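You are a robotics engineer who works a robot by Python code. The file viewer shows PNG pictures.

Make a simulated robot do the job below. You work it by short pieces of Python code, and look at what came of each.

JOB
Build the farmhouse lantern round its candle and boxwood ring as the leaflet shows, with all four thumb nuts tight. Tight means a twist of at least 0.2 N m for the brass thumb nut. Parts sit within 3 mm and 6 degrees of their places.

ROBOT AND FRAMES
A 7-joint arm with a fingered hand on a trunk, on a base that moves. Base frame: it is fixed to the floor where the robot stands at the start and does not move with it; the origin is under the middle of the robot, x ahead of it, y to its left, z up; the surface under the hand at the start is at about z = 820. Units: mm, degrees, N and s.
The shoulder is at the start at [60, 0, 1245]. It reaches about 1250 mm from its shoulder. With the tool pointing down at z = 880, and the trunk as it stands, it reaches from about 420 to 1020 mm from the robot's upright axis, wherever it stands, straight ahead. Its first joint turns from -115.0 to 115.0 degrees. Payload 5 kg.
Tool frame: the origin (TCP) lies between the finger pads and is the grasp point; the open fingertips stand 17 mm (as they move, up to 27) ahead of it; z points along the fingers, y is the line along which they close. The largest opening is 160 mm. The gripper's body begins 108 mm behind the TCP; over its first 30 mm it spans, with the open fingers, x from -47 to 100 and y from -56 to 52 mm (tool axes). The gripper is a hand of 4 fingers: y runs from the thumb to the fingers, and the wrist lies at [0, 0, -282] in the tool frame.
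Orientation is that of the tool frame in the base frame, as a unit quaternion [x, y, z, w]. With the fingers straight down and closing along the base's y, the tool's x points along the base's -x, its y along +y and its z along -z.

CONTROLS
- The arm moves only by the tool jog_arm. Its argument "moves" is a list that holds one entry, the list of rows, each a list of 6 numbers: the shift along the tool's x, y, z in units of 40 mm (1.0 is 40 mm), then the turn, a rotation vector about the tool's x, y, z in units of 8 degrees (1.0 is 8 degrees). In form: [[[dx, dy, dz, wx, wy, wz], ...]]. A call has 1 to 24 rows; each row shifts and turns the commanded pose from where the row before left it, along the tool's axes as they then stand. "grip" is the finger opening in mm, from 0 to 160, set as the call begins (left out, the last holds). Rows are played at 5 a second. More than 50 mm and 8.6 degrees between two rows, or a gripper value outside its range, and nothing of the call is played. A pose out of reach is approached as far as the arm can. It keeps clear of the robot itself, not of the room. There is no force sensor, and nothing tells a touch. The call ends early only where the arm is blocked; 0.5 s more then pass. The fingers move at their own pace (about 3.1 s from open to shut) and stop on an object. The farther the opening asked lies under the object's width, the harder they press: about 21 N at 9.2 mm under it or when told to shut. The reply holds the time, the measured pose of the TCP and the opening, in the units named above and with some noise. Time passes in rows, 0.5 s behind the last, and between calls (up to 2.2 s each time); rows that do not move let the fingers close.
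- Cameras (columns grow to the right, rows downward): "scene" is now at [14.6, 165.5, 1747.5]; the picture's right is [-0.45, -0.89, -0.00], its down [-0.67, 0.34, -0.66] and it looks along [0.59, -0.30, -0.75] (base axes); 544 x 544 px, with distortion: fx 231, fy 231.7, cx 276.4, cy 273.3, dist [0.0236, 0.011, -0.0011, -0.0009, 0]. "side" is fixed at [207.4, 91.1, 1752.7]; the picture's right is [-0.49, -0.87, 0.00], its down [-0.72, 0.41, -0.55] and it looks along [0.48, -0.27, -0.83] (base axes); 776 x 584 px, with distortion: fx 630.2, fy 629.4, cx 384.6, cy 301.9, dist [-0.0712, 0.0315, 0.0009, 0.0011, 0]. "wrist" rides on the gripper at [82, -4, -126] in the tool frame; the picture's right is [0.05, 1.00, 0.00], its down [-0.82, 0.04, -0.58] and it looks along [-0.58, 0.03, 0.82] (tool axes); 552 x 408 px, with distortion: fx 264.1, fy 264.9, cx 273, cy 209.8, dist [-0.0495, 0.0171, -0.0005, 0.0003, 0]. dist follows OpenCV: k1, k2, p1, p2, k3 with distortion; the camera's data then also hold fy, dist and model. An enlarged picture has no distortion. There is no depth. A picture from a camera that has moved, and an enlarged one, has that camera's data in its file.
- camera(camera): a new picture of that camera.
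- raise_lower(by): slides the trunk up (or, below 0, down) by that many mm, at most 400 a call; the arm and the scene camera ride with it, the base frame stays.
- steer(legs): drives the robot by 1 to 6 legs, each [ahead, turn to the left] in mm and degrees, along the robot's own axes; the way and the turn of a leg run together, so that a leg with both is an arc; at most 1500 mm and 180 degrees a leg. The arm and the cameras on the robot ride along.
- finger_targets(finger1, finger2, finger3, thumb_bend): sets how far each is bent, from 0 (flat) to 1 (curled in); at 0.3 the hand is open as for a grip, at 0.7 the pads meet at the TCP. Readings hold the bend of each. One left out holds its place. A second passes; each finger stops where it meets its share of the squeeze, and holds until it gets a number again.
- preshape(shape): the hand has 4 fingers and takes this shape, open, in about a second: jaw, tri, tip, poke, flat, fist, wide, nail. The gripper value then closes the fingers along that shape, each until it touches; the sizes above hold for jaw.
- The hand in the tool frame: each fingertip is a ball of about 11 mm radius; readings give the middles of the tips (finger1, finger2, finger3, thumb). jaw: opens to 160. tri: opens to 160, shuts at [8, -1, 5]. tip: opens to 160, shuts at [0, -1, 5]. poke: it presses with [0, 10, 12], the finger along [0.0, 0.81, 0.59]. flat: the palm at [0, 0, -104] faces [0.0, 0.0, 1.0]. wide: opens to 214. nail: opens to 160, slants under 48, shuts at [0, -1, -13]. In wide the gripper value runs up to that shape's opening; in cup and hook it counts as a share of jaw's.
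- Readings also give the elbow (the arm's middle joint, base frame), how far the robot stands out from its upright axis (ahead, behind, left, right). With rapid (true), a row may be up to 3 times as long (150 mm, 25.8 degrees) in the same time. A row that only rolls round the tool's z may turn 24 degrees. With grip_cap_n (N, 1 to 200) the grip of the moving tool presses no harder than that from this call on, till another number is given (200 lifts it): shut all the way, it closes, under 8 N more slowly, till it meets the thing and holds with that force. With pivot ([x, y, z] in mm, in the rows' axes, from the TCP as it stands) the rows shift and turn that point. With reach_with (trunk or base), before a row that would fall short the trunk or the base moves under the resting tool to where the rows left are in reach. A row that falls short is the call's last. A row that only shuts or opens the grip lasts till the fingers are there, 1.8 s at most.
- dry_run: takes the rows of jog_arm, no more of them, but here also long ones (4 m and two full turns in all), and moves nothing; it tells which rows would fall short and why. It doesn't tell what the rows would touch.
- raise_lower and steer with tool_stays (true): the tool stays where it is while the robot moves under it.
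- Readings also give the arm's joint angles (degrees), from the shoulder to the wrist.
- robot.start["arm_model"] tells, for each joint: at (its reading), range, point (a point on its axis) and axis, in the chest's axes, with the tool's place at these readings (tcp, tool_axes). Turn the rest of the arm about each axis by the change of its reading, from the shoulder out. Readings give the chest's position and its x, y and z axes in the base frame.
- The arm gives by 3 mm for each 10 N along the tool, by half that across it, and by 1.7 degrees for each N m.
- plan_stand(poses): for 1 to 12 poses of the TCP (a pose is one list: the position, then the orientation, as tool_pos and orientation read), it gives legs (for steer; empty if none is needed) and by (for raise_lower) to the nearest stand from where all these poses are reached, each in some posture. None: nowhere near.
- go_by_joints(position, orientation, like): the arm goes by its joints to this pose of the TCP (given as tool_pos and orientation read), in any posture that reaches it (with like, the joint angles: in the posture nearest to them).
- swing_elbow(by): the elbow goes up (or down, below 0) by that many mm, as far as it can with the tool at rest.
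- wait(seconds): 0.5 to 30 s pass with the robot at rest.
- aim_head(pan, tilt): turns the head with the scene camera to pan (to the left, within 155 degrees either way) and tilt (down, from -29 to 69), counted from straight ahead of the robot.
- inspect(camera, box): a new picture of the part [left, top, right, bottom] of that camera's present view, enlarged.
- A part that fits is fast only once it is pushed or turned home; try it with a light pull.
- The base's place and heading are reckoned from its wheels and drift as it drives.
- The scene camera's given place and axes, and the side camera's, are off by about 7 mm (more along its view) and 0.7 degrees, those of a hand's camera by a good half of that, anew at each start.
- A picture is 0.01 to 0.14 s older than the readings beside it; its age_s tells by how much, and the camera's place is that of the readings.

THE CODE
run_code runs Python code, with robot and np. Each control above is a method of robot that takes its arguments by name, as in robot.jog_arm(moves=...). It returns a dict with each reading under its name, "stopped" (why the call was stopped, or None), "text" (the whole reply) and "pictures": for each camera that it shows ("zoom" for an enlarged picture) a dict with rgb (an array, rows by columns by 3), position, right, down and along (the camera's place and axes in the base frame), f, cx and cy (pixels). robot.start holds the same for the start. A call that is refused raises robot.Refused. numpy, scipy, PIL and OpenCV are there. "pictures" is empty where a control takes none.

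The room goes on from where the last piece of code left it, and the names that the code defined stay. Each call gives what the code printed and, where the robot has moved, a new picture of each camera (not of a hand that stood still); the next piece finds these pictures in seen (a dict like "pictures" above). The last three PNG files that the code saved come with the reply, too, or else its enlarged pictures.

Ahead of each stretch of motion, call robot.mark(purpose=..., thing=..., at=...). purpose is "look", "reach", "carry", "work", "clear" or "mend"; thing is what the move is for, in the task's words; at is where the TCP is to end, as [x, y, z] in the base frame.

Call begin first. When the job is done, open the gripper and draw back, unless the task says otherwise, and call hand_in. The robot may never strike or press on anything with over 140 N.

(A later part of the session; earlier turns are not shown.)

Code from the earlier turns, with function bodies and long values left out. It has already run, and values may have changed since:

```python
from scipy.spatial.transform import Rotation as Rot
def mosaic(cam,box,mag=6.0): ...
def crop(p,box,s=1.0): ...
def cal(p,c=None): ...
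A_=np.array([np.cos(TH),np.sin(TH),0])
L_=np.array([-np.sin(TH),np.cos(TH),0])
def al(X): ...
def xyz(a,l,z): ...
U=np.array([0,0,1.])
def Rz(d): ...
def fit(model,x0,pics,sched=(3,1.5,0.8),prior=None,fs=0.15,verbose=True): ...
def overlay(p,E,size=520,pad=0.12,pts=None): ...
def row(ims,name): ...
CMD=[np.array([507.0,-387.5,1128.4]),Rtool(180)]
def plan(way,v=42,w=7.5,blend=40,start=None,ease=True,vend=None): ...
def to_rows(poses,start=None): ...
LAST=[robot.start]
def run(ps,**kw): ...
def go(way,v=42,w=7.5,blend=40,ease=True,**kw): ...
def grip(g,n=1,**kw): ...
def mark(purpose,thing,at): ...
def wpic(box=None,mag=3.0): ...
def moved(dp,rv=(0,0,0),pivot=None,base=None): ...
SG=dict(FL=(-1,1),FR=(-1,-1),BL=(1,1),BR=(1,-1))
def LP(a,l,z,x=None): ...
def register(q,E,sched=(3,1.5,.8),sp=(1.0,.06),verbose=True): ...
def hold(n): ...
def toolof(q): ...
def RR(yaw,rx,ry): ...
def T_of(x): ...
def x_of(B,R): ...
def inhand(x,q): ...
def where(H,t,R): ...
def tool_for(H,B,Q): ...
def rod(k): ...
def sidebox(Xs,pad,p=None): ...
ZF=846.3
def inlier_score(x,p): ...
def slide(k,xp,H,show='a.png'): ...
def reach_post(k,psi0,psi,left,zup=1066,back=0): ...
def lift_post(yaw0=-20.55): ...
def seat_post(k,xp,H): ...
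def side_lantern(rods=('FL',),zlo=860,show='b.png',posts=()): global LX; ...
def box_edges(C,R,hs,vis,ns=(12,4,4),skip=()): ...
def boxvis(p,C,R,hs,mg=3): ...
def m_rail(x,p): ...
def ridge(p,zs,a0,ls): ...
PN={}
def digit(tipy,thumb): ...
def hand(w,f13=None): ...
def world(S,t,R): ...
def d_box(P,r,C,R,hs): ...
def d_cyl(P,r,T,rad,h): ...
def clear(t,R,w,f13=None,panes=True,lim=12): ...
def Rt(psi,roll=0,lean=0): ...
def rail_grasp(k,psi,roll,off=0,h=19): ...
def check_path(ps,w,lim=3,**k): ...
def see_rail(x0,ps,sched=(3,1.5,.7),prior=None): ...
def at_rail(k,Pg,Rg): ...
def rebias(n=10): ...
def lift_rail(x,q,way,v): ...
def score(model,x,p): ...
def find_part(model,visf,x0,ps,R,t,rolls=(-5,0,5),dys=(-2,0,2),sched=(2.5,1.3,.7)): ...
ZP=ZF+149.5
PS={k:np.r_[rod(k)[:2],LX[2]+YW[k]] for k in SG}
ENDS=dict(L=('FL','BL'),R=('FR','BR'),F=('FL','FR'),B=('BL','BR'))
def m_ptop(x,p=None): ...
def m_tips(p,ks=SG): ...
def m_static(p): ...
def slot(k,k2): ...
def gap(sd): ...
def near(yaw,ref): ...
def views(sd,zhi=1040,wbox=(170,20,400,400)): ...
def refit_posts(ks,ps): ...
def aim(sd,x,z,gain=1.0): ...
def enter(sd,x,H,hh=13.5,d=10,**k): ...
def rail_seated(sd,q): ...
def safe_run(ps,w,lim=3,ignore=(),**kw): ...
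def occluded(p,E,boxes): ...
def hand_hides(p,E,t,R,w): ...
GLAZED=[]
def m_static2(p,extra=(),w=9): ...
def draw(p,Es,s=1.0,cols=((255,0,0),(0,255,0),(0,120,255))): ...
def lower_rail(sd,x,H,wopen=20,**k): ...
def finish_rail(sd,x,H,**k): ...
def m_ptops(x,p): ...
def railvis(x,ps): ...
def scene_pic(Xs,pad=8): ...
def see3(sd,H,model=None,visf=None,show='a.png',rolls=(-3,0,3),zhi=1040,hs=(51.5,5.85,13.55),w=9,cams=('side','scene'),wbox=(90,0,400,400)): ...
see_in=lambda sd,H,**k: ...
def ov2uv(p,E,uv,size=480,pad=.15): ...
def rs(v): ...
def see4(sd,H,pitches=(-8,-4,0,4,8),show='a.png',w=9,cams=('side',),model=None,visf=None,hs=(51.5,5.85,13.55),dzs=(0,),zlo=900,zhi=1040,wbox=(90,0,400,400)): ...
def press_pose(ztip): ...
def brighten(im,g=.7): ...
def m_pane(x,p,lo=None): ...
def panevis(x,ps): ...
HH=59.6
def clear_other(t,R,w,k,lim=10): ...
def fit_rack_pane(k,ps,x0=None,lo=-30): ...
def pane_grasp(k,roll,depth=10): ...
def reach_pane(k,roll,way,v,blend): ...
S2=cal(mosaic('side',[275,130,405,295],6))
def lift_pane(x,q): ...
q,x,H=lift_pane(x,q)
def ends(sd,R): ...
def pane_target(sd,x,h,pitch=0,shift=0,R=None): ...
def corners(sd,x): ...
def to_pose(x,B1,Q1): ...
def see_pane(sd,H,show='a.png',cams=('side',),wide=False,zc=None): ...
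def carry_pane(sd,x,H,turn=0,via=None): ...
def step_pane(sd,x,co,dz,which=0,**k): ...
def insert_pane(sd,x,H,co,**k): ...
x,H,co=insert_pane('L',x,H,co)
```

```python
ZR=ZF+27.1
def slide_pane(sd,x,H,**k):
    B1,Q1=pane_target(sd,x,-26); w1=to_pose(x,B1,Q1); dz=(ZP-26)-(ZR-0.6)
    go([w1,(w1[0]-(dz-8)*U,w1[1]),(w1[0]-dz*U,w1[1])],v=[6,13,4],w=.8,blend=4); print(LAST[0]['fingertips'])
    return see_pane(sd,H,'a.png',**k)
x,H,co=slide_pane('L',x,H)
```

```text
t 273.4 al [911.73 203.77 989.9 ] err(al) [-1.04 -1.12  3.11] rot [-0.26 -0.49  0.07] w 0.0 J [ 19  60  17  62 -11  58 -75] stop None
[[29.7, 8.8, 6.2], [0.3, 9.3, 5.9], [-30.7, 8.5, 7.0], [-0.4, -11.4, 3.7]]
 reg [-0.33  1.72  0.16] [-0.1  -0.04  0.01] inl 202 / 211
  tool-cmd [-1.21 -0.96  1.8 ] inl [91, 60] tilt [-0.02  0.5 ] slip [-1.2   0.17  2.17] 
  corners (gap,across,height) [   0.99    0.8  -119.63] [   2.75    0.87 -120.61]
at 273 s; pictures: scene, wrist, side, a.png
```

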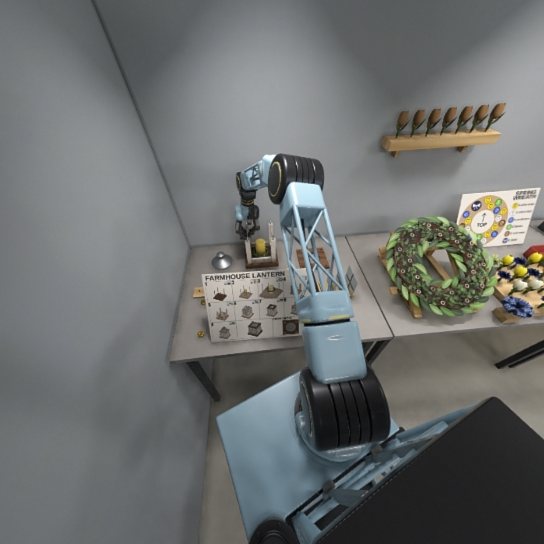

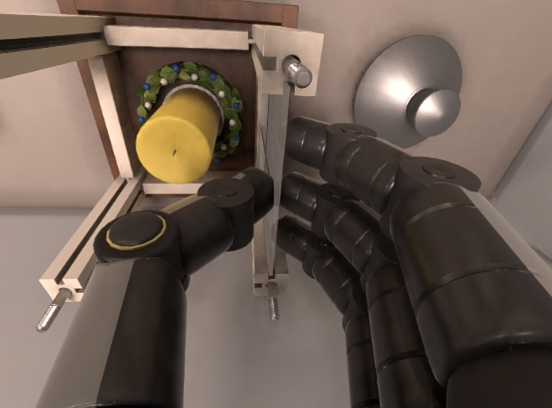

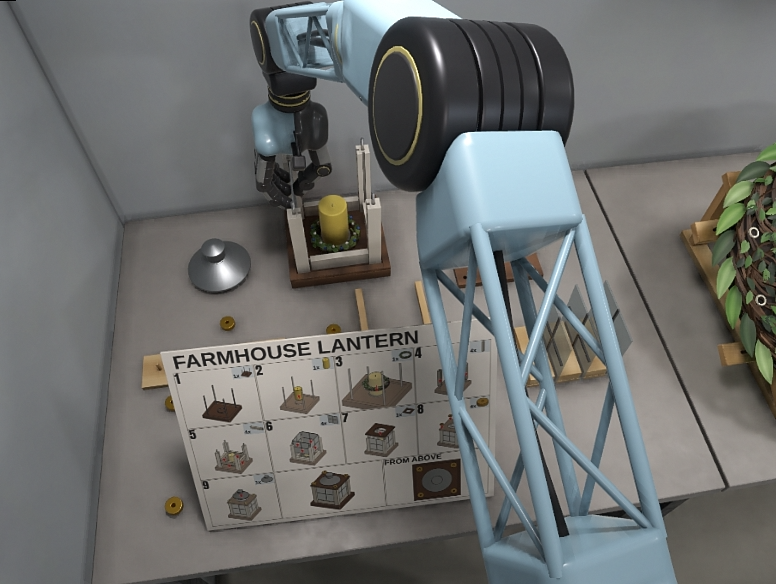

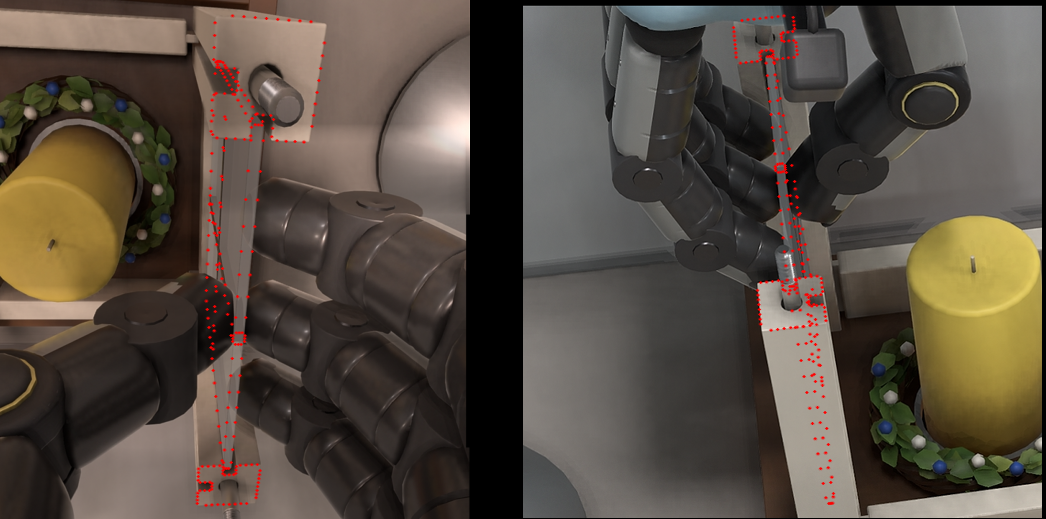

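```python
def leave_pane(zup=1052):
    top=np.r_[CMD[0][:2],zup]; mark('clear','pane',top); run(hold(2)+plan([(top,CMD[1])],v=24)[:-1],grip=16)
GLAZED.append('L'); leave_pane()
q,x,d=reach_pane('pane2',-3,lambda Pg,Rg:[(xyz(880,110,1058),Rt(159.5,-5)),(Pg+95*U+45*A_+40*L_,Rg),(Pg+45*U,Rg)],[36,42,26],[30,50,12])
assert abs(d[1]+1)<3.5 and abs(d[0])<5
S2=cal(mosaic('side',[275,130,405,295],6)); refit_posts(SG,[S2])
mark('carry','pane',LP(0,-64,990))
q,x,H=lift_pane(x,q); PN.pop('pane2')
carry_pane('R',x,H)
x,H,co=see_pane('R',H,wide=True)
```

```text
t 276.1 al [ 912.03  202.17 1046.6 ] err(al) [-0.74 -2.73 -0.06] rot [-0.23 -0.02 -0.01] w 15.7 J [ 19  56  18  61 -10  62 -75] stop None
{'pane3': 2.0}
 t 280.7 al [ 621.68 -177.71  944.6 ] err(al) [-0.76 -0.38  0.51] rot [-0.17 -0.18 -0.13] w 15.7 J [  53   39   14  113  -13   30 -100] stop None
  inl [111] / [132] at [ 623.19 -178.21  888.68] yaw -20.63 tilt [-1.35 -0.39]
  grip point in tool [-0.92 -0.67  6.96]
  post FL off rod [-0.45  0.39] yaw -0.31 inl [44]
  post FR off rod [ 0.46 -0.37] yaw -0.74 inl [46]
  post BL off rod [0.25 0.05] yaw -0.06 inl [50]
  post BR off rod [ 0.42 -0.53] yaw -0.05 inl [50]
 t 282.2 al [ 621.64 -177.62  944.4 ] err(al) [-0.8  -0.28  0.31] rot [-0.17 -0.19  0.  ] w 0.5 J [  53   39   14  113  -13   30 -100] stop None
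   tips [[30.5, 8.7, 6.5], [-0.1, 9.0, 5.9], [-29.8, 8.2, 6.7], [-0.4, -12.0, 4.7]] bend [0.71, 0.71, 0.71, 0.7]
 t 282.8 al [ 621.68 -177.71  944.5 ] err(al) [-0.76 -0.38  0.41] rot [-0.17 -0.19  0.  ] w 0.5 J [  53   39   14  113  -13   30 -100] stop None
   tips [[30.5, 8.7, 6.5], [0.2, 8.2, 6.6], [-29.8, 8.2, 6.7], [-0.4, -12.0, 4.7]] bend [0.71, 0.71, 0.71, 0.7]
 t 285.2 al [ 646.48 -175.91 1143.5 ] err(al) [-0.96  1.43  1.41] rot [-0.17 -0.18 -0.13] w 0.5 J [  56   25   20  105   -7   52 -103] stop None
[[30.5, 8.7, 6.5], [0.2, 8.2, 6.6], [-29.8, 8.2, 6.7], [-0.4, -12.0, 4.7]]
  inl [106] / [150] at [ 647.21 -179.64 1088.66] yaw -21.0 tilt [-3.5  -0.25]
  in hand [-0.6  -5.66 54.56]
clearances {}
 t 288.8 al [ 909.43   76.38 1119.2 ] err(al) [-1.37  0.14  1.52] rot [ 0.04 -0.21 -0.1 ] w 0.5 J [ 29  50  20  64 -10  66 -83] stop None
 reg [-0.29  1.66 -0.42] [ 0.08 -0.08  0.11] inl 201 / 220
  tool-cmd [-1.9   0.11  1.3 ] inl [100, 97] tilt [-0.22 -1.7 ] slip [ 0.28 -0.08 -0.81] 
  corners (gap,across,height) [ 0.29 -0.06  6.31] [2.72 0.47 9.66]
at 289 s; pictures: scene, wrist, side, a.png
```

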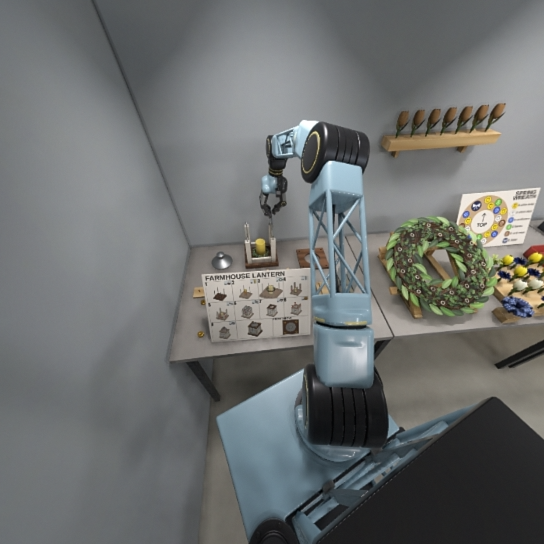

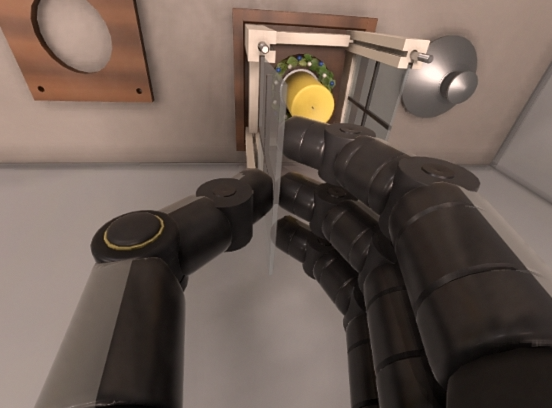

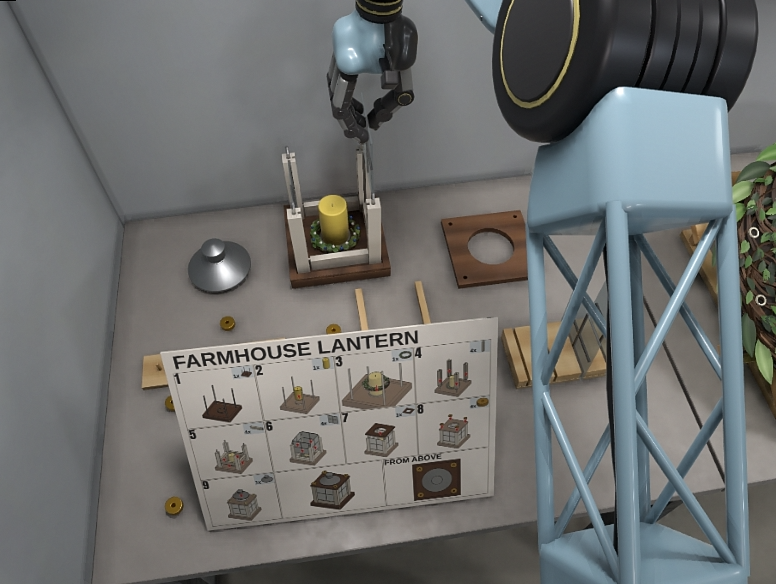

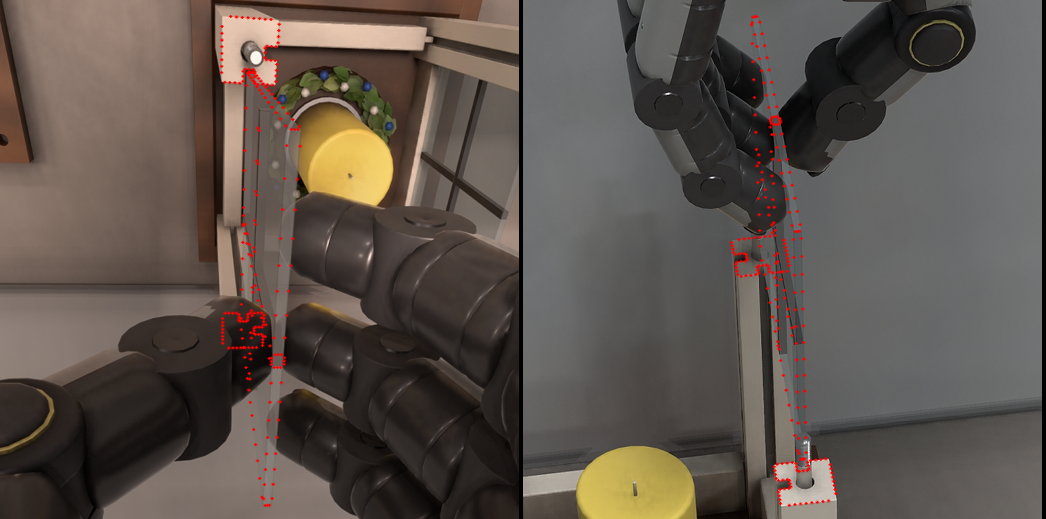

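```python
def step_pane(sd,x,co,dz,which=0,g=0.7):
    A,Bk=ends(sd,CMD[1]); e=slot(A,Bk)-slot(Bk,A); e/=np.linalg.norm(e); n_=np.cross(U,e)
    along=(co[0,0]-co[1,0])/2; across=-co[0,1]; yawc=-np.degrees((co[0,1]-co[1,1])/113)
    B,Q=T_of(x); piv=B+Q@[56.5*np.sign(Q[:,0]@e),0,-HH]
    if abs(yawc)<.12: yawc=0
    soft=lambda v: np.sign(v)*max(abs(v)*g,abs(v)-0.5)
    w=moved(soft(along)*e+soft(across)*n_,(0,0,yawc*.8),piv); free=max(0.,min(dz,co[which,2]-1.2))
    go([(w[0]-free*U,w[1]),(w[0]-dz*U,w[1])],v=[3,2.5],w=1,blend=0,ease=False)
ZR=ZF+28.2
x,H,co=insert_pane('R',x,H,co)
x,H,co=slide_pane('R',x,H)
```

```text
t 290.1 al [ 909.83   75.9  1109.8 ] err(al) [-1.81 -0.51  0.63] rot [ 0.04 -0.21 -0.32] w 0.5 J [ 29  51  20  64 -10  65 -83] stop None
 reg [-1.12 -0.53 -0.14] [ 0.04 -0.09 -0.03] inl 198 / 216
  tool-cmd [-1.09 -0.36  0.66] inl [92, 92] tilt [-0.28 -1.15] slip [-0.57 -0.15  0.17] 
  corners (gap,across,height) [ 0.84  0.82 -2.14] [2.14 0.67 0.13]
 t 291.0 al [ 909.89   76.02 1106.7 ] err(al) [-2.2  -0.96  1.66] rot [ 0.04 -0.21 -0.32] w 0.5 J [ 29  51  20  64 -10  64 -83] stop None
 reg [-0.92  0.36  0.79] [ 0.01 -0.06 -0.04] inl 195 / 215
  tool-cmd [-1.53 -0.64  1.12] inl [87, 95] tilt [-0.23 -1.22] slip [ 0.05 -0.04  0.43] 
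  corners (gap,across,height) [ 0.97  0.44 -5.46] [ 2.02  0.43 -3.04]
 t 294.2 al [912.59  76.53 990.5 ] err(al) [-2.45 -0.46  3.1 ] rot [-0.16 -0.37 -0.37] w 0.5 J [ 29  58  18  65 -11  57 -83] stop None
[[30.4, 8.1, 6.5], [0.2, 8.2, 6.6], [-30.4, 8.3, 7.0], [-0.4, -12.0, 4.7]]
 reg [-1.37  0.44 -0.2 ] [ 0.13 -0.03  0.  ] inl 243 / 254
  tool-cmd [-1.75 -0.82  2.37] inl [78, 49] tilt [-0.09 -0.83] slip [ 0.4  -0.04 -0.71] 
  corners (gap,across,height) [   2.67    0.14 -122.2 ] [   0.31    0.68 -120.57]
at 294 s; pictures: scene, wrist, side, a.png
```

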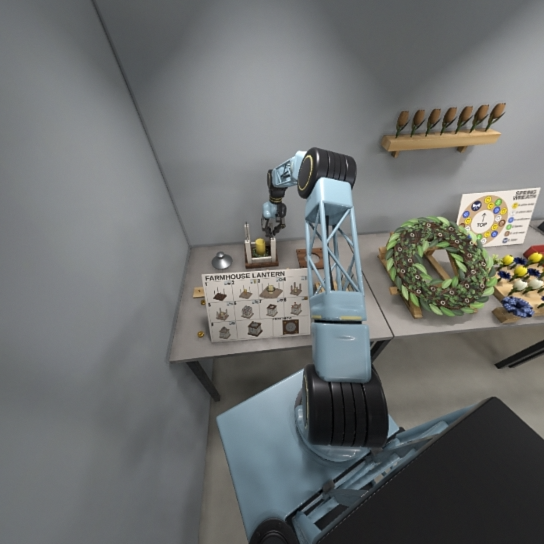

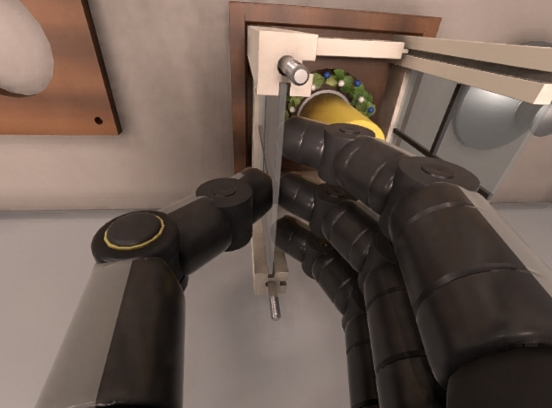

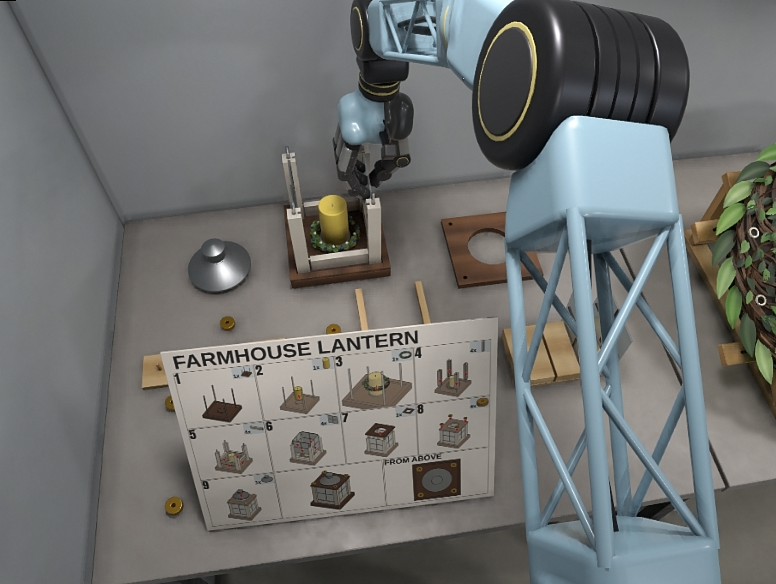

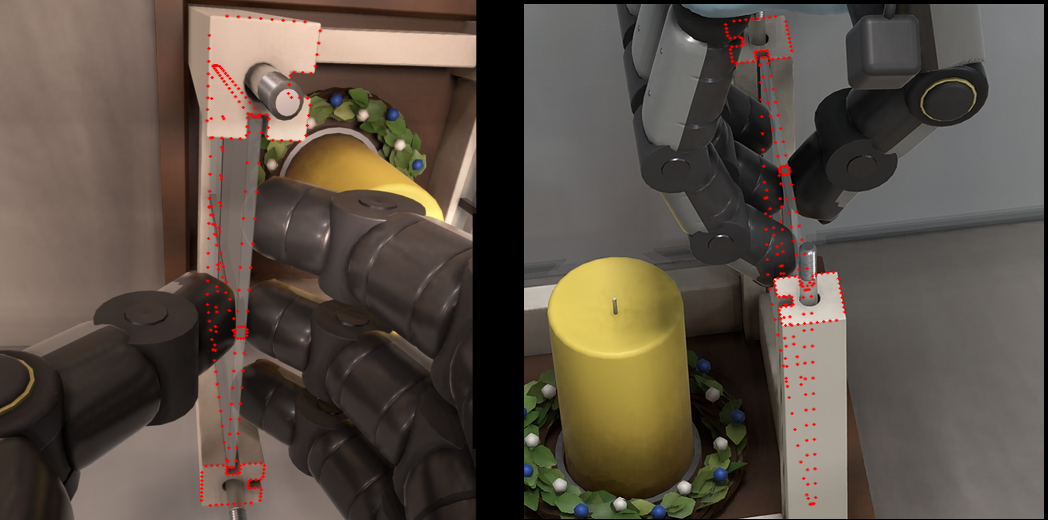

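```python
import inspect as _insp
Pg,Rg=pane_grasp('pane3',-3); print(al(Pg))
GLAZED.append('R'); leave_pane()
q,x,d=reach_pane('pane3',-3,lambda Pg,Rg:[(xyz(880,40,1062),Rt(159.5,-5)),(Pg+95*U+45*A_+40*L_,Rg),(Pg+45*U,Rg)],[30,42,26],[30,50,12])
pS=cal(mosaic('side',[275,130,405,295],6)); refit_posts(['FL','FR','BL','BR'],[pS])
row([overlay(q,m_pane(x,q),520,.05),overlay(pS,np.vstack([m_ptop(PS[k]) for k in SG]),700,.05)],'a.png')
```

```text
[ 622.79 -222.37  943.96]
 t 296.9 al [ 914.2    77.36 1047.6 ] err(al) [-0.84  0.37  0.88] rot [-0.12 -0.04  0.13] w 16.4 J [ 29  55  19  64 -10  62 -83] stop None
{'pane4': 5.9}
 t 300.8 al [ 621.93 -223.57  944.5 ] err(al) [-0.87 -1.2   0.54] rot [ 0.21 -0.34 -0.14] w 16.4 J [  58   41   15  110  -13   32 -104] stop None
  inl [117] / [132] at [ 621.96 -224.25  888.44] yaw -20.66 tilt [-1.19 -0.25]
  grip point in tool [-1.51 -0.4   7.27]
  post FL off rod [-0.44  0.39] yaw -0.32 inl [45]
  post FR off rod [ 0.46 -0.37] yaw -0.74 inl [47]
  post BL off rod [0.25 0.04] yaw -0.07 inl [50]
  post BR off rod [ 0.38 -0.47] yaw 0.25 inl [50]
at 301 s; pictures: scene, wrist, side, a.png
```

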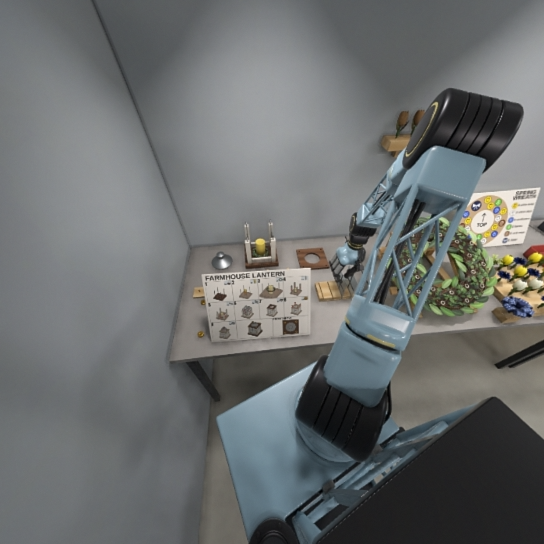

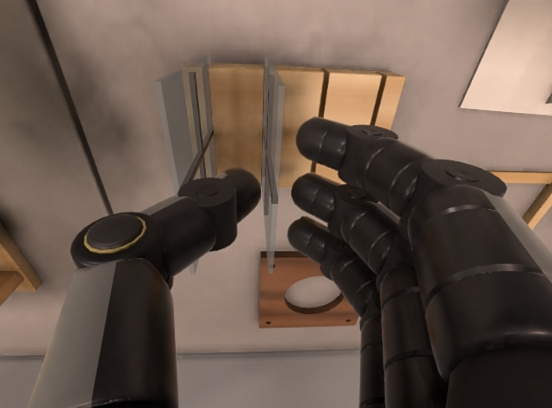

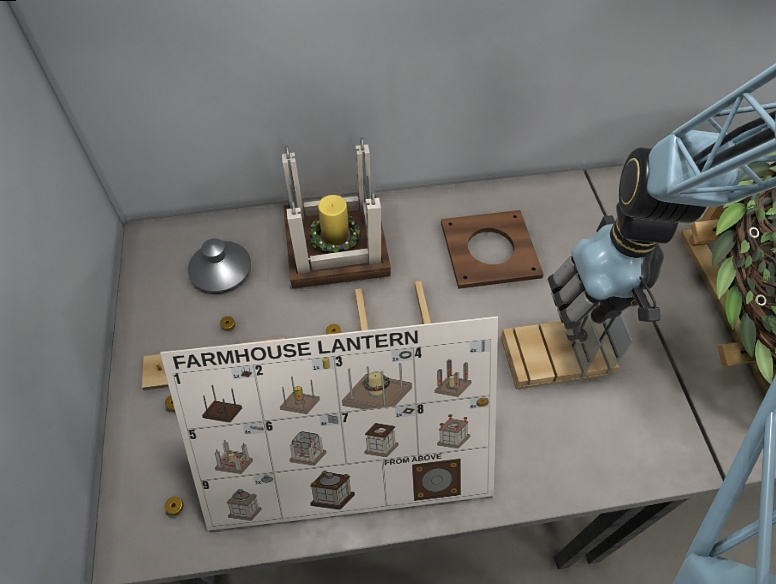

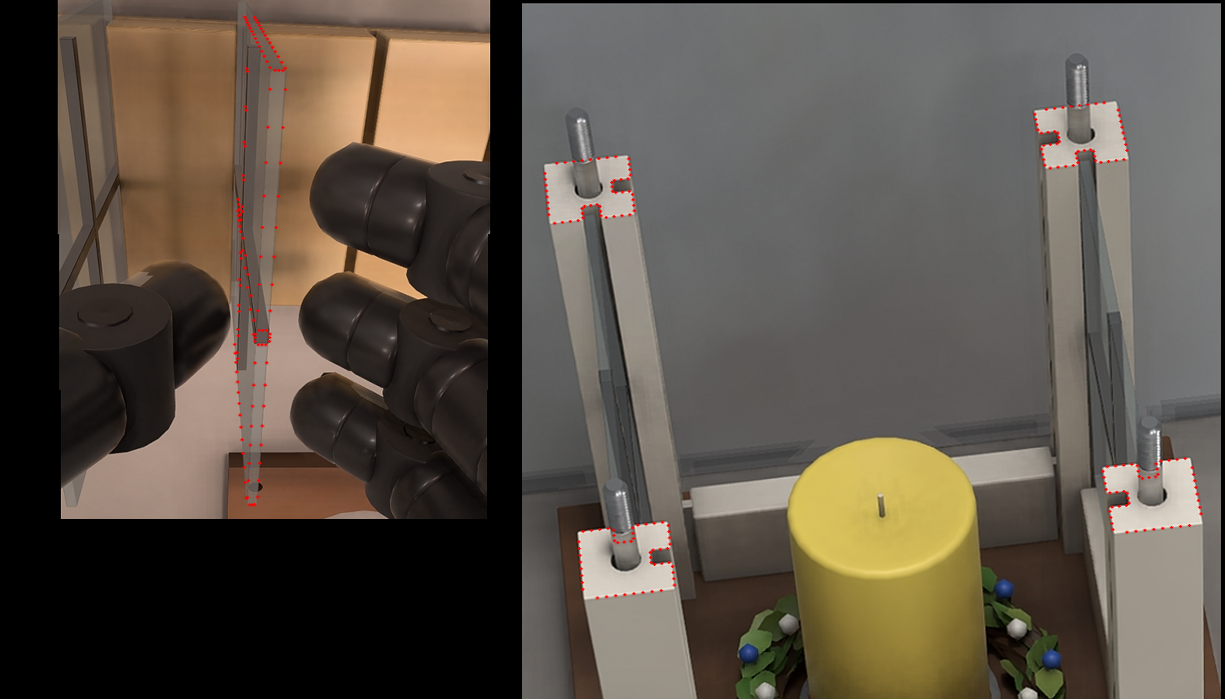

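```python
mark('carry','pane',np.r_[gap('F')[0][:2],990])
q,x,H=lift_pane(x,q); PN.pop('pane3')
row([overlay(q,m_pane(x,q),520,.05)],'a.png')
for turn in (90,-90):
    Rf=Rz(turn)@CMD[1]; xf=x.copy(); xf[3]+=turn; B1,Q1=pane_target('F',xf,6,1.5,R=Rf); B0=x[:3]; Bt=B1+27*U
    off=(B0-B1)*[1,1,0]; off=off/np.linalg.norm(off)
    way=[tool_for(H,np.r_[(Bt+off*60)[:2],Bt[2]+2],Q1),tool_for(H,Bt,Q1),tool_for(H,B1,Q1)]
    ps=plan(way,v=[38,24,10],blend=[30,8,0]); print(turn,len(ps),check_path(ps,0,8),al(ps[-1][0]))
    print(robot.dry_run(moves=[to_rows(ps[:24])])['text'])
```

```text
t 302.2 al [ 621.95 -223.35  944.3 ] err(al) [-0.84 -0.98  0.34] rot [ 0.21 -0.34 -0.14] w 0.7 J [  58   41   15  110  -13   32 -104] stop None
   tips [[29.9, 9.3, 5.9], [-0.4, 8.8, 5.7], [-30.0, 10.0, 6.1], [0.2, -11.3, 2.8]] bend [0.71, 0.71, 0.7, 0.7]
 t 302.7 al [ 621.95 -223.35  944.3 ] err(al) [-0.84 -0.98  0.34] rot [ 0.21 -0.35 -0.02] w 0.2 J [  58   41   16  110  -13   32 -104] stop None
   tips [[29.9, 9.3, 5.9], [-0.4, 8.8, 5.7], [-30.4, 8.7, 5.5], [0.2, -11.3, 2.8]] bend [0.71, 0.7, 0.71, 0.7]
 t 305.1 al [ 645.   -223.39 1144.6 ] err(al) [-2.8  -1.02  2.64] rot [ 0.21 -0.35 -0.02] w 0.2 J [  61   27   21  103   -8   53 -107] stop None
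[[29.9, 9.3, 5.9], [-0.4, 8.8, 5.7], [-30.4, 8.7, 5.5], [0.2, -11.3, 2.8]]
  inl [104] / [150] at [ 645.95 -224.82 1090.33] yaw -20.65 tilt [-2.92  0.18]
  in hand [-1.01 -4.71 54.27]
90 20 {} [ 850.37  135.89 1117.26]
every row is in reach
fingertips at the last pose, as now bent (base frame): [[822.0, -203.0, 1113.0], [832.0, -175.0, 1114.0], [842.0, -147.0, 1115.0], [851.0, -182.0, 1115.0]]
-90 20 {} [ 848.12  144.77 1117.26]
every row is in reach
fingertips at the last pose, as now bent (base frame): [[861.0, -144.0, 1113.0], [851.0, -173.0, 1114.0], [840.0, -201.0, 1115.0], [832.0, -166.0, 1114.0]]
at 305 s; pictures: scene, wrist, side, a.png
```

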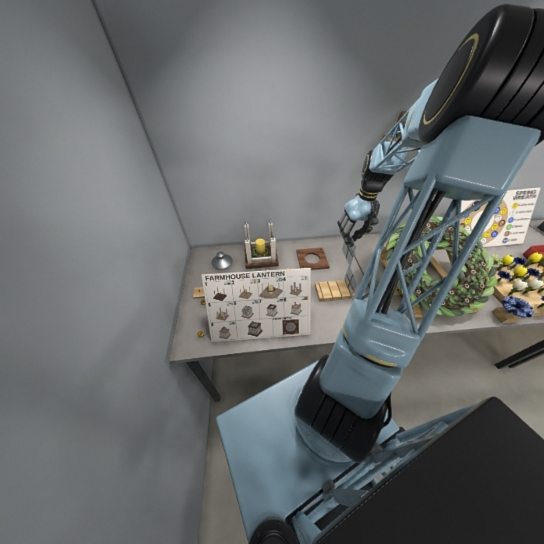

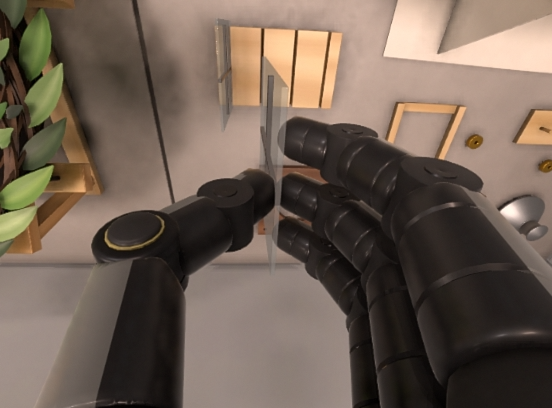

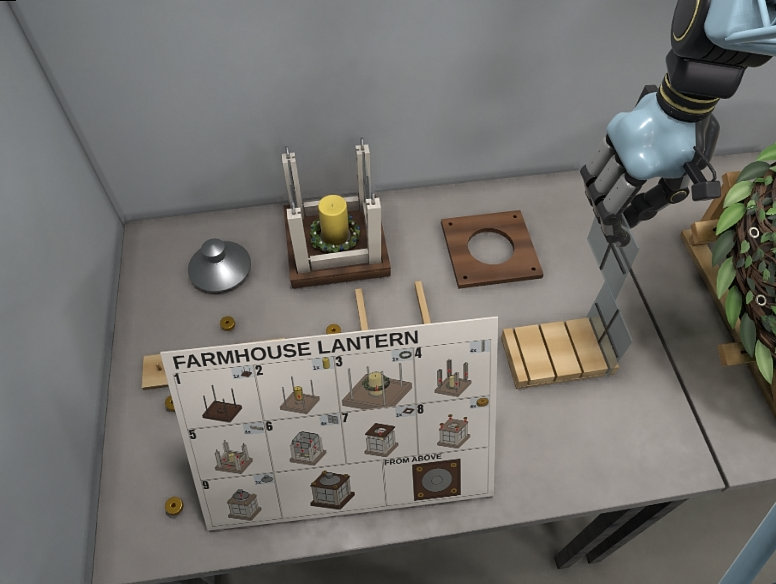

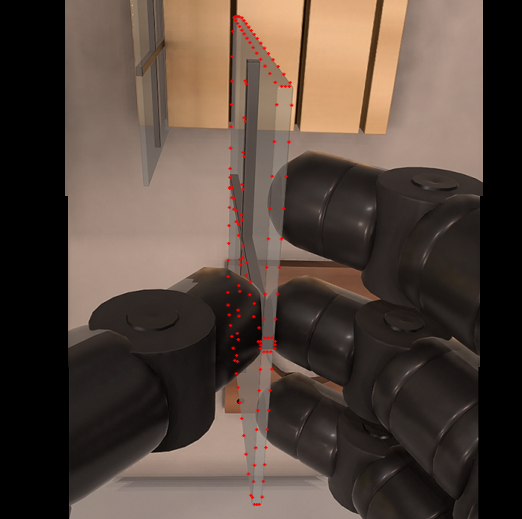

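```python
carry_pane('F',x,H,turn=90)
x,H,co=see_pane('F',H,wide=True,cams=('side',))
```

```text
clearances {}
 t 309.6 al [ 847.89  136.52 1118.7 ] err(al) [-2.48  0.64  1.44] rot [ 0.09 -0.07 -0.48] w 0.1 J [  34   52   38   69  -27   74 -157] stop None
 reg [ 0.2  -0.89 -0.6 ] [ 0.05 -0.    0.  ] inl 267 / 302
  tool-cmd [-1.05  0.38  0.86] inl [109, 100] tilt [-0.41 -1.46] slip [ 0.16  0.05 -0.3 ] 
  corners (gap,across,height) [ 2.29 -0.75  6.59] [1.52 0.23 9.47]
at 310 s; pictures: scene, wrist, side, a.png
```

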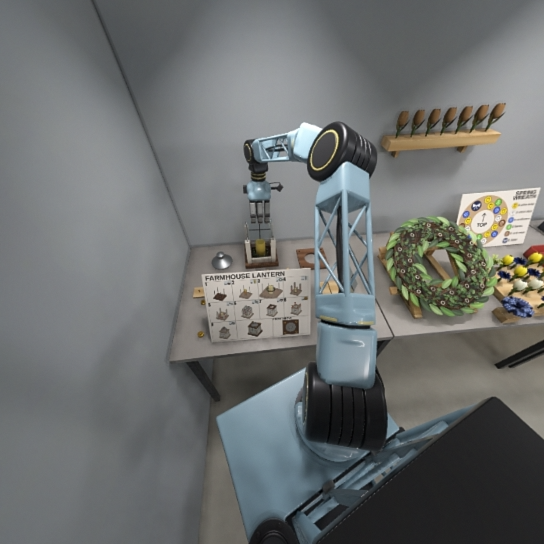

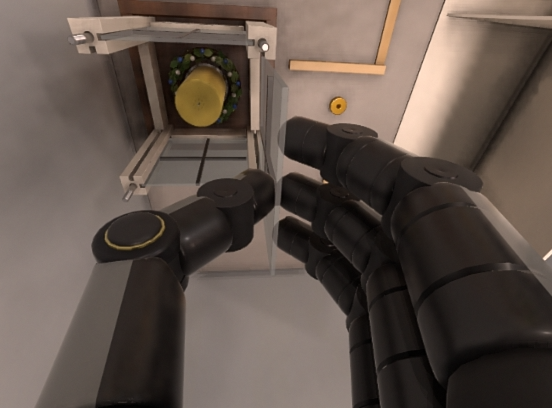

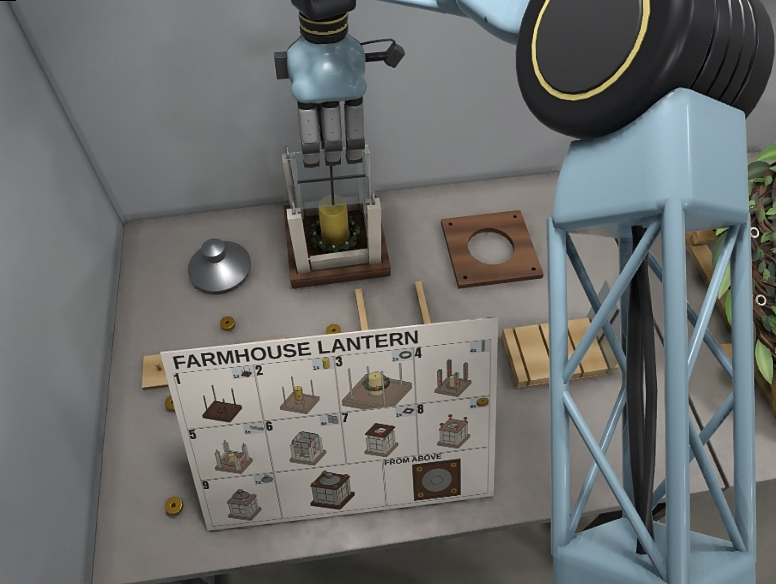

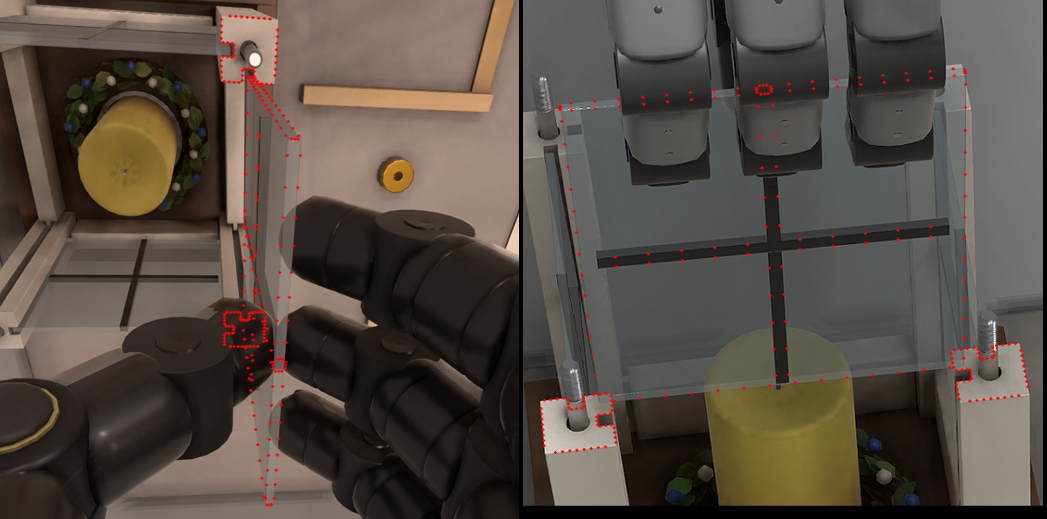

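```python
N4a=cal(wpic([300,70,380,140],6)); row([N4a['rgb']],'b.png')
x,H,co=insert_pane('F',x,H,co,cams=('side',))
```

```text
t 310.8 al [ 849.47  133.81 1109.  ] err(al) [-1.08 -1.82  0.54] rot [ 0.13 -0.08 -0.3 ] w 0.1 J [  34   52   38   69  -27   73 -157] stop None
 reg [-1.01  0.11  1.42] [0.07 0.05 0.03] inl 269 / 295
  tool-cmd [-0.7  -0.17  1.46] inl [111, 111] tilt [-0.44 -1.49] slip [-0.    0.16  0.08] 
  corners (gap,across,height) [ 1.67  0.31 -1.54] [2.13 0.25 1.41]
 t 311.8 al [ 849.34  133.87 1104.6 ] err(al) [-0.98 -1.92  1.54] rot [ 0.12 -0.08 -0.46] w 0.1 J [  34   53   38   69  -28   73 -157] stop None
 reg [ 0.01  0.99 -0.36] [ 0.05  0.07 -0.04] inl 263 / 292
  tool-cmd [-1.15 -0.32  1.37] inl [100, 105] tilt [-0.39 -1.46] slip [-0.01 -0.05  0.1 ] 
  corners (gap,across,height) [ 1.59 -0.46 -6.9 ] [ 2.22 -0.48 -4.02]
at 312 s; pictures: scene, wrist, side, b.png, a.png
```

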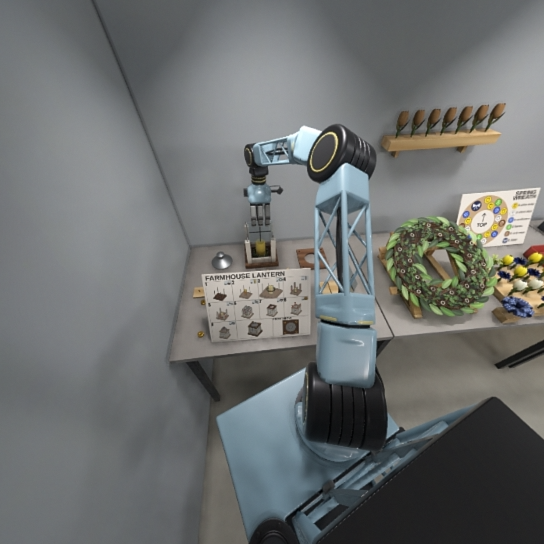

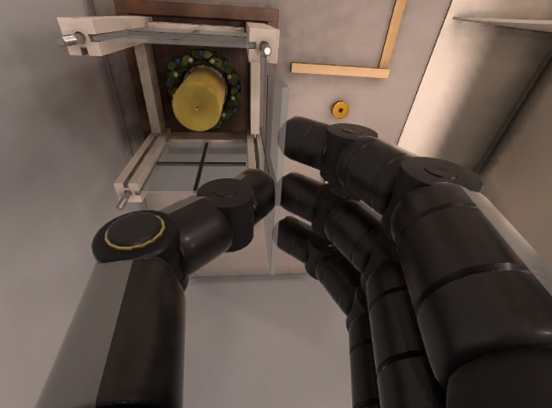

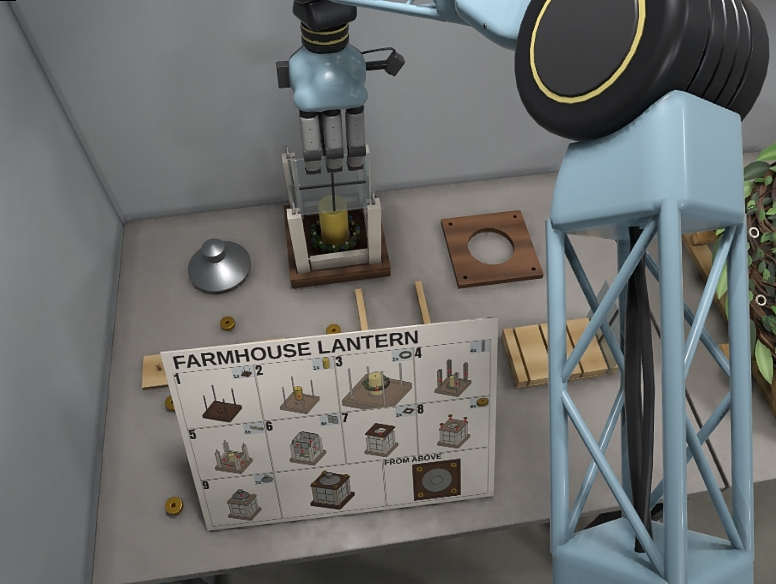

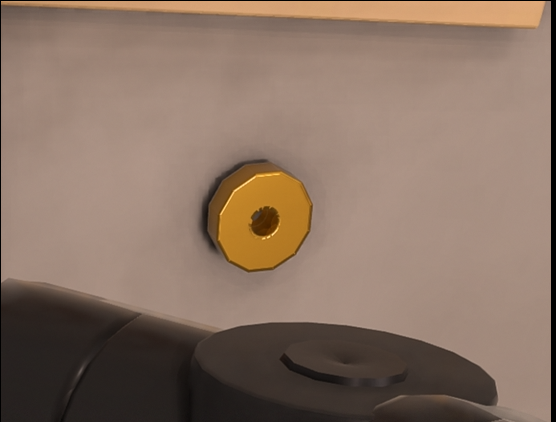

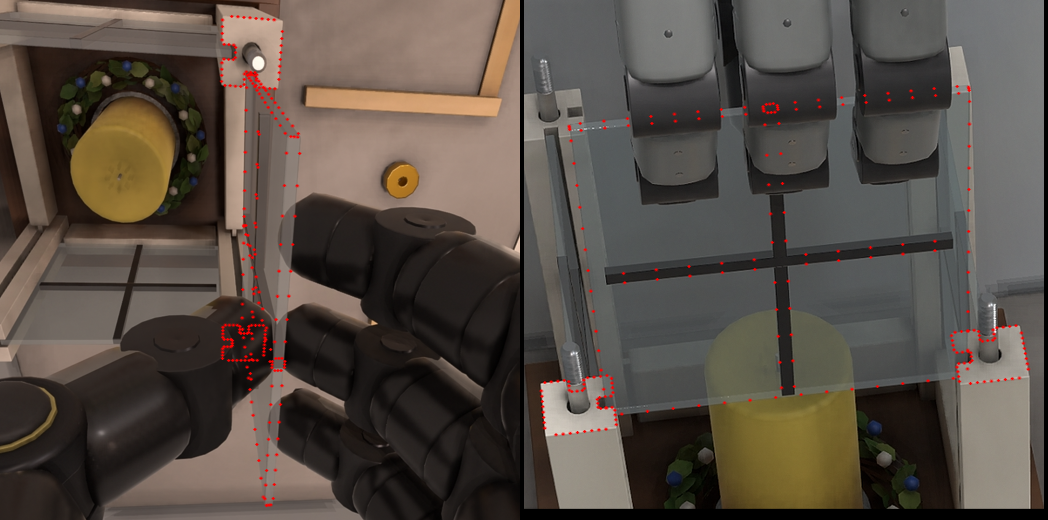

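```python
x,H,co=slide_pane('F',x,H,cams=('side',))
```

```text
t 314.8 al [849.77 137.78 988.7 ] err(al) [-1.73 -1.23  2.02] rot [-0.03 -0.2  -0.27] w 0.5 J [  32   59   35   71  -31   65 -155] stop None
[[29.9, 9.3, 5.9], [-0.4, 8.8, 5.7], [-30.4, 8.7, 5.5], [0.2, -11.3, 2.8]]
 reg [ 0.34  0.55 -0.84] [0.04 0.07 0.01] inl 194 / 214
  tool-cmd [-0.35 -0.64  2.04] inl [93, 54] tilt [-0.03  0.08] slip [ 0.05 -0.12  0.13] 
  corners (gap,across,height) [   1.2     0.78 -121.04] [   2.57    1.03 -121.2 ]
at 315 s; pictures: scene, wrist, side, a.png
```

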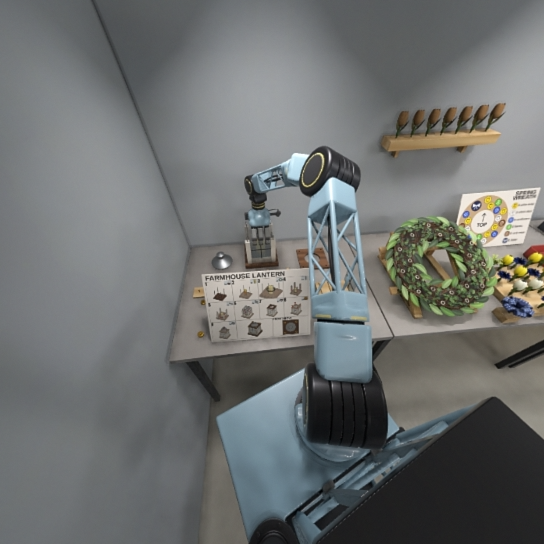

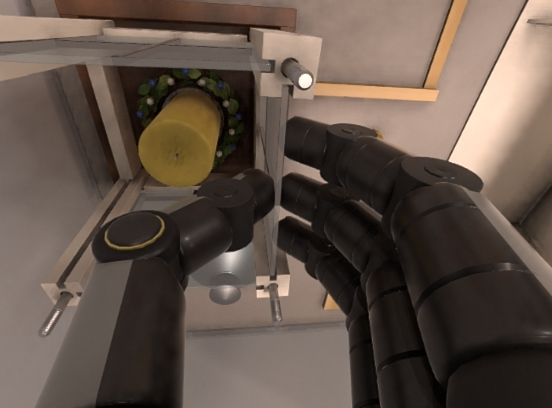

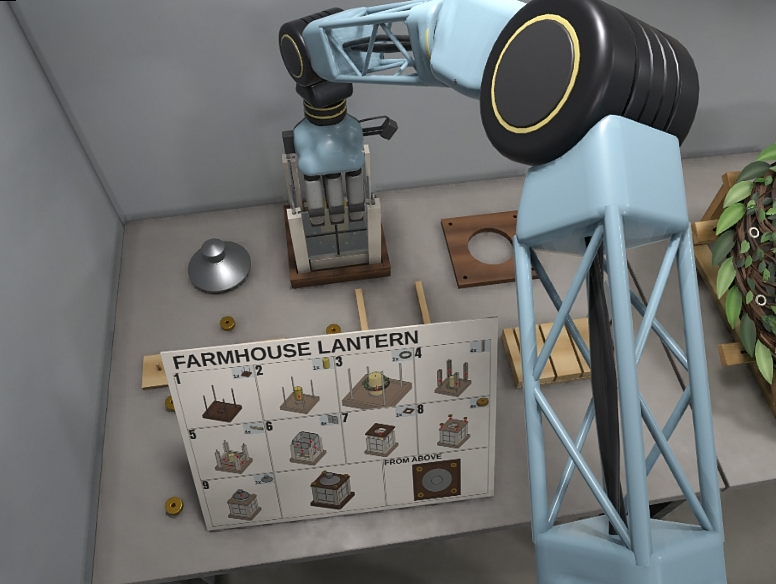

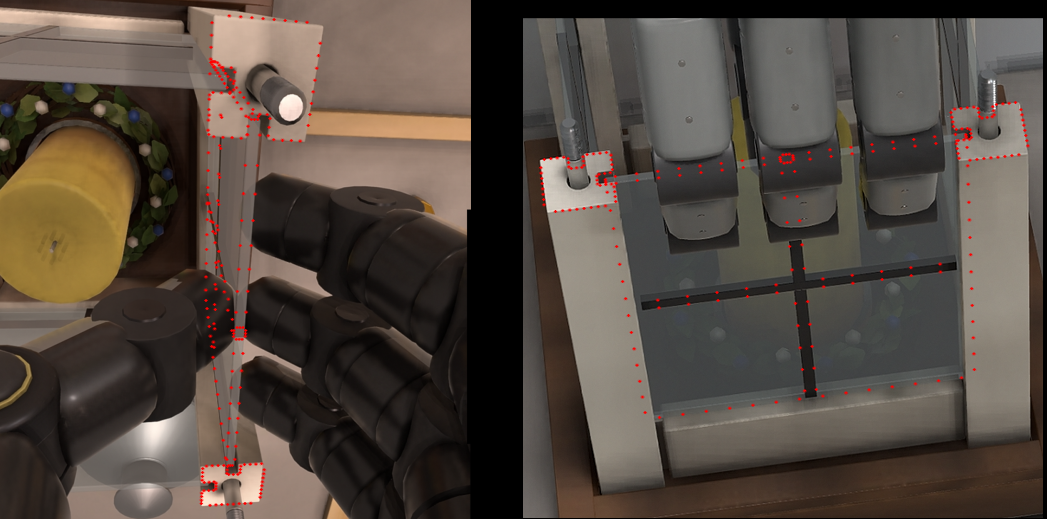

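```python
C,yw,L=gap('B'); print(al(C))
for psi in (69.6,249.6):
  for roll in ((-6,-8,-10,-12) if psi<100 else (0,3,6)):
    R=Rt(psi,roll); t=np.r_[C[:2],990]
    print(psi,roll,clear(t,R,0,lim=10),clear(t,R,16,lim=10), clear(t,R,8,lim=10))
Pg,Rg=pane_grasp('pane4',-10); print(al(Pg))
```

```text
[977.49 141.58 995.8 ]
69.6 -6 {'backwall': 7.5} {'backwall': 2.3} {'backwall': 4.5}
69.6 -8 {'backwall': 9.3} {'backwall': 4.2} {'backwall': 6.3}
69.6 -10 {} {'backwall': 6.2} {'backwall': 8.2}
69.6 -12 {} {'backwall': 8.2} {}
249.6 0 {'backwall': -2.3} {'backwall': -4.1} {'backwall': -2.3}
249.6 3 {'backwall': 0.5} {'backwall': -1.4} {'backwall': 0.5}
249.6 6 {'backwall': 3.3} {'backwall': 1.5} {'backwall': 3.3}
[ 623.3  -272.67  943.71]
at 315 s; pictures: none, as the robot has not moved
```

```python
GLAZED.append('F'); leave_pane()
q,x,d=reach_pane('pane4',-9.5,lambda Pg,Rg:[(xyz(825,90,1064),Rt(238,-6)),(Pg+95*U+45*A_+40*L_,Rg),(Pg+45*U,Rg)],[30,42,26],[30,50,12])
pS=cal(mosaic('side',[275,130,405,295],6)); refit_posts(['FL','FR','BL','BR'],[pS])
row([overlay(q,m_pane(x,q),520,.05),overlay(pS,np.vstack([m_ptop(PS[k]) for k in SG]),700,.05)],'a.png')
```

```text
t 317.6 al [ 849.83  137.05 1047.2 ] err(al) [-1.66 -1.95  0.55] rot [-0.01 -0.35 -0.52] w 16.3 J [  32   56   36   70  -29   69 -156] stop None
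{}
 t 322.0 al [ 621.72 -275.49  945.9 ] err(al) [-1.58 -2.87  2.19] rot [-0.01 -0.26  0.03] w 16.4 J [  66   44   18  104   -7   38 -116] stop None
  inl [109] / [132] at [ 623.42 -271.79  888.95] yaw -20.76 tilt [ 1.33 -0.69]
  grip point in tool [-1.77  0.73  7.  ]
  post FL off rod [-0.08  0.07] yaw 1.87 inl [45]
  post FR off rod [ 0.46 -0.19] yaw -1.7 inl [47]
  post BL off rod [0.24 0.04] yaw -0.06 inl [50]
  post BR off rod [ 0.37 -0.47] yaw 0.28 inl [50]
at 322 s; pictures: scene, wrist, side, a.png
```

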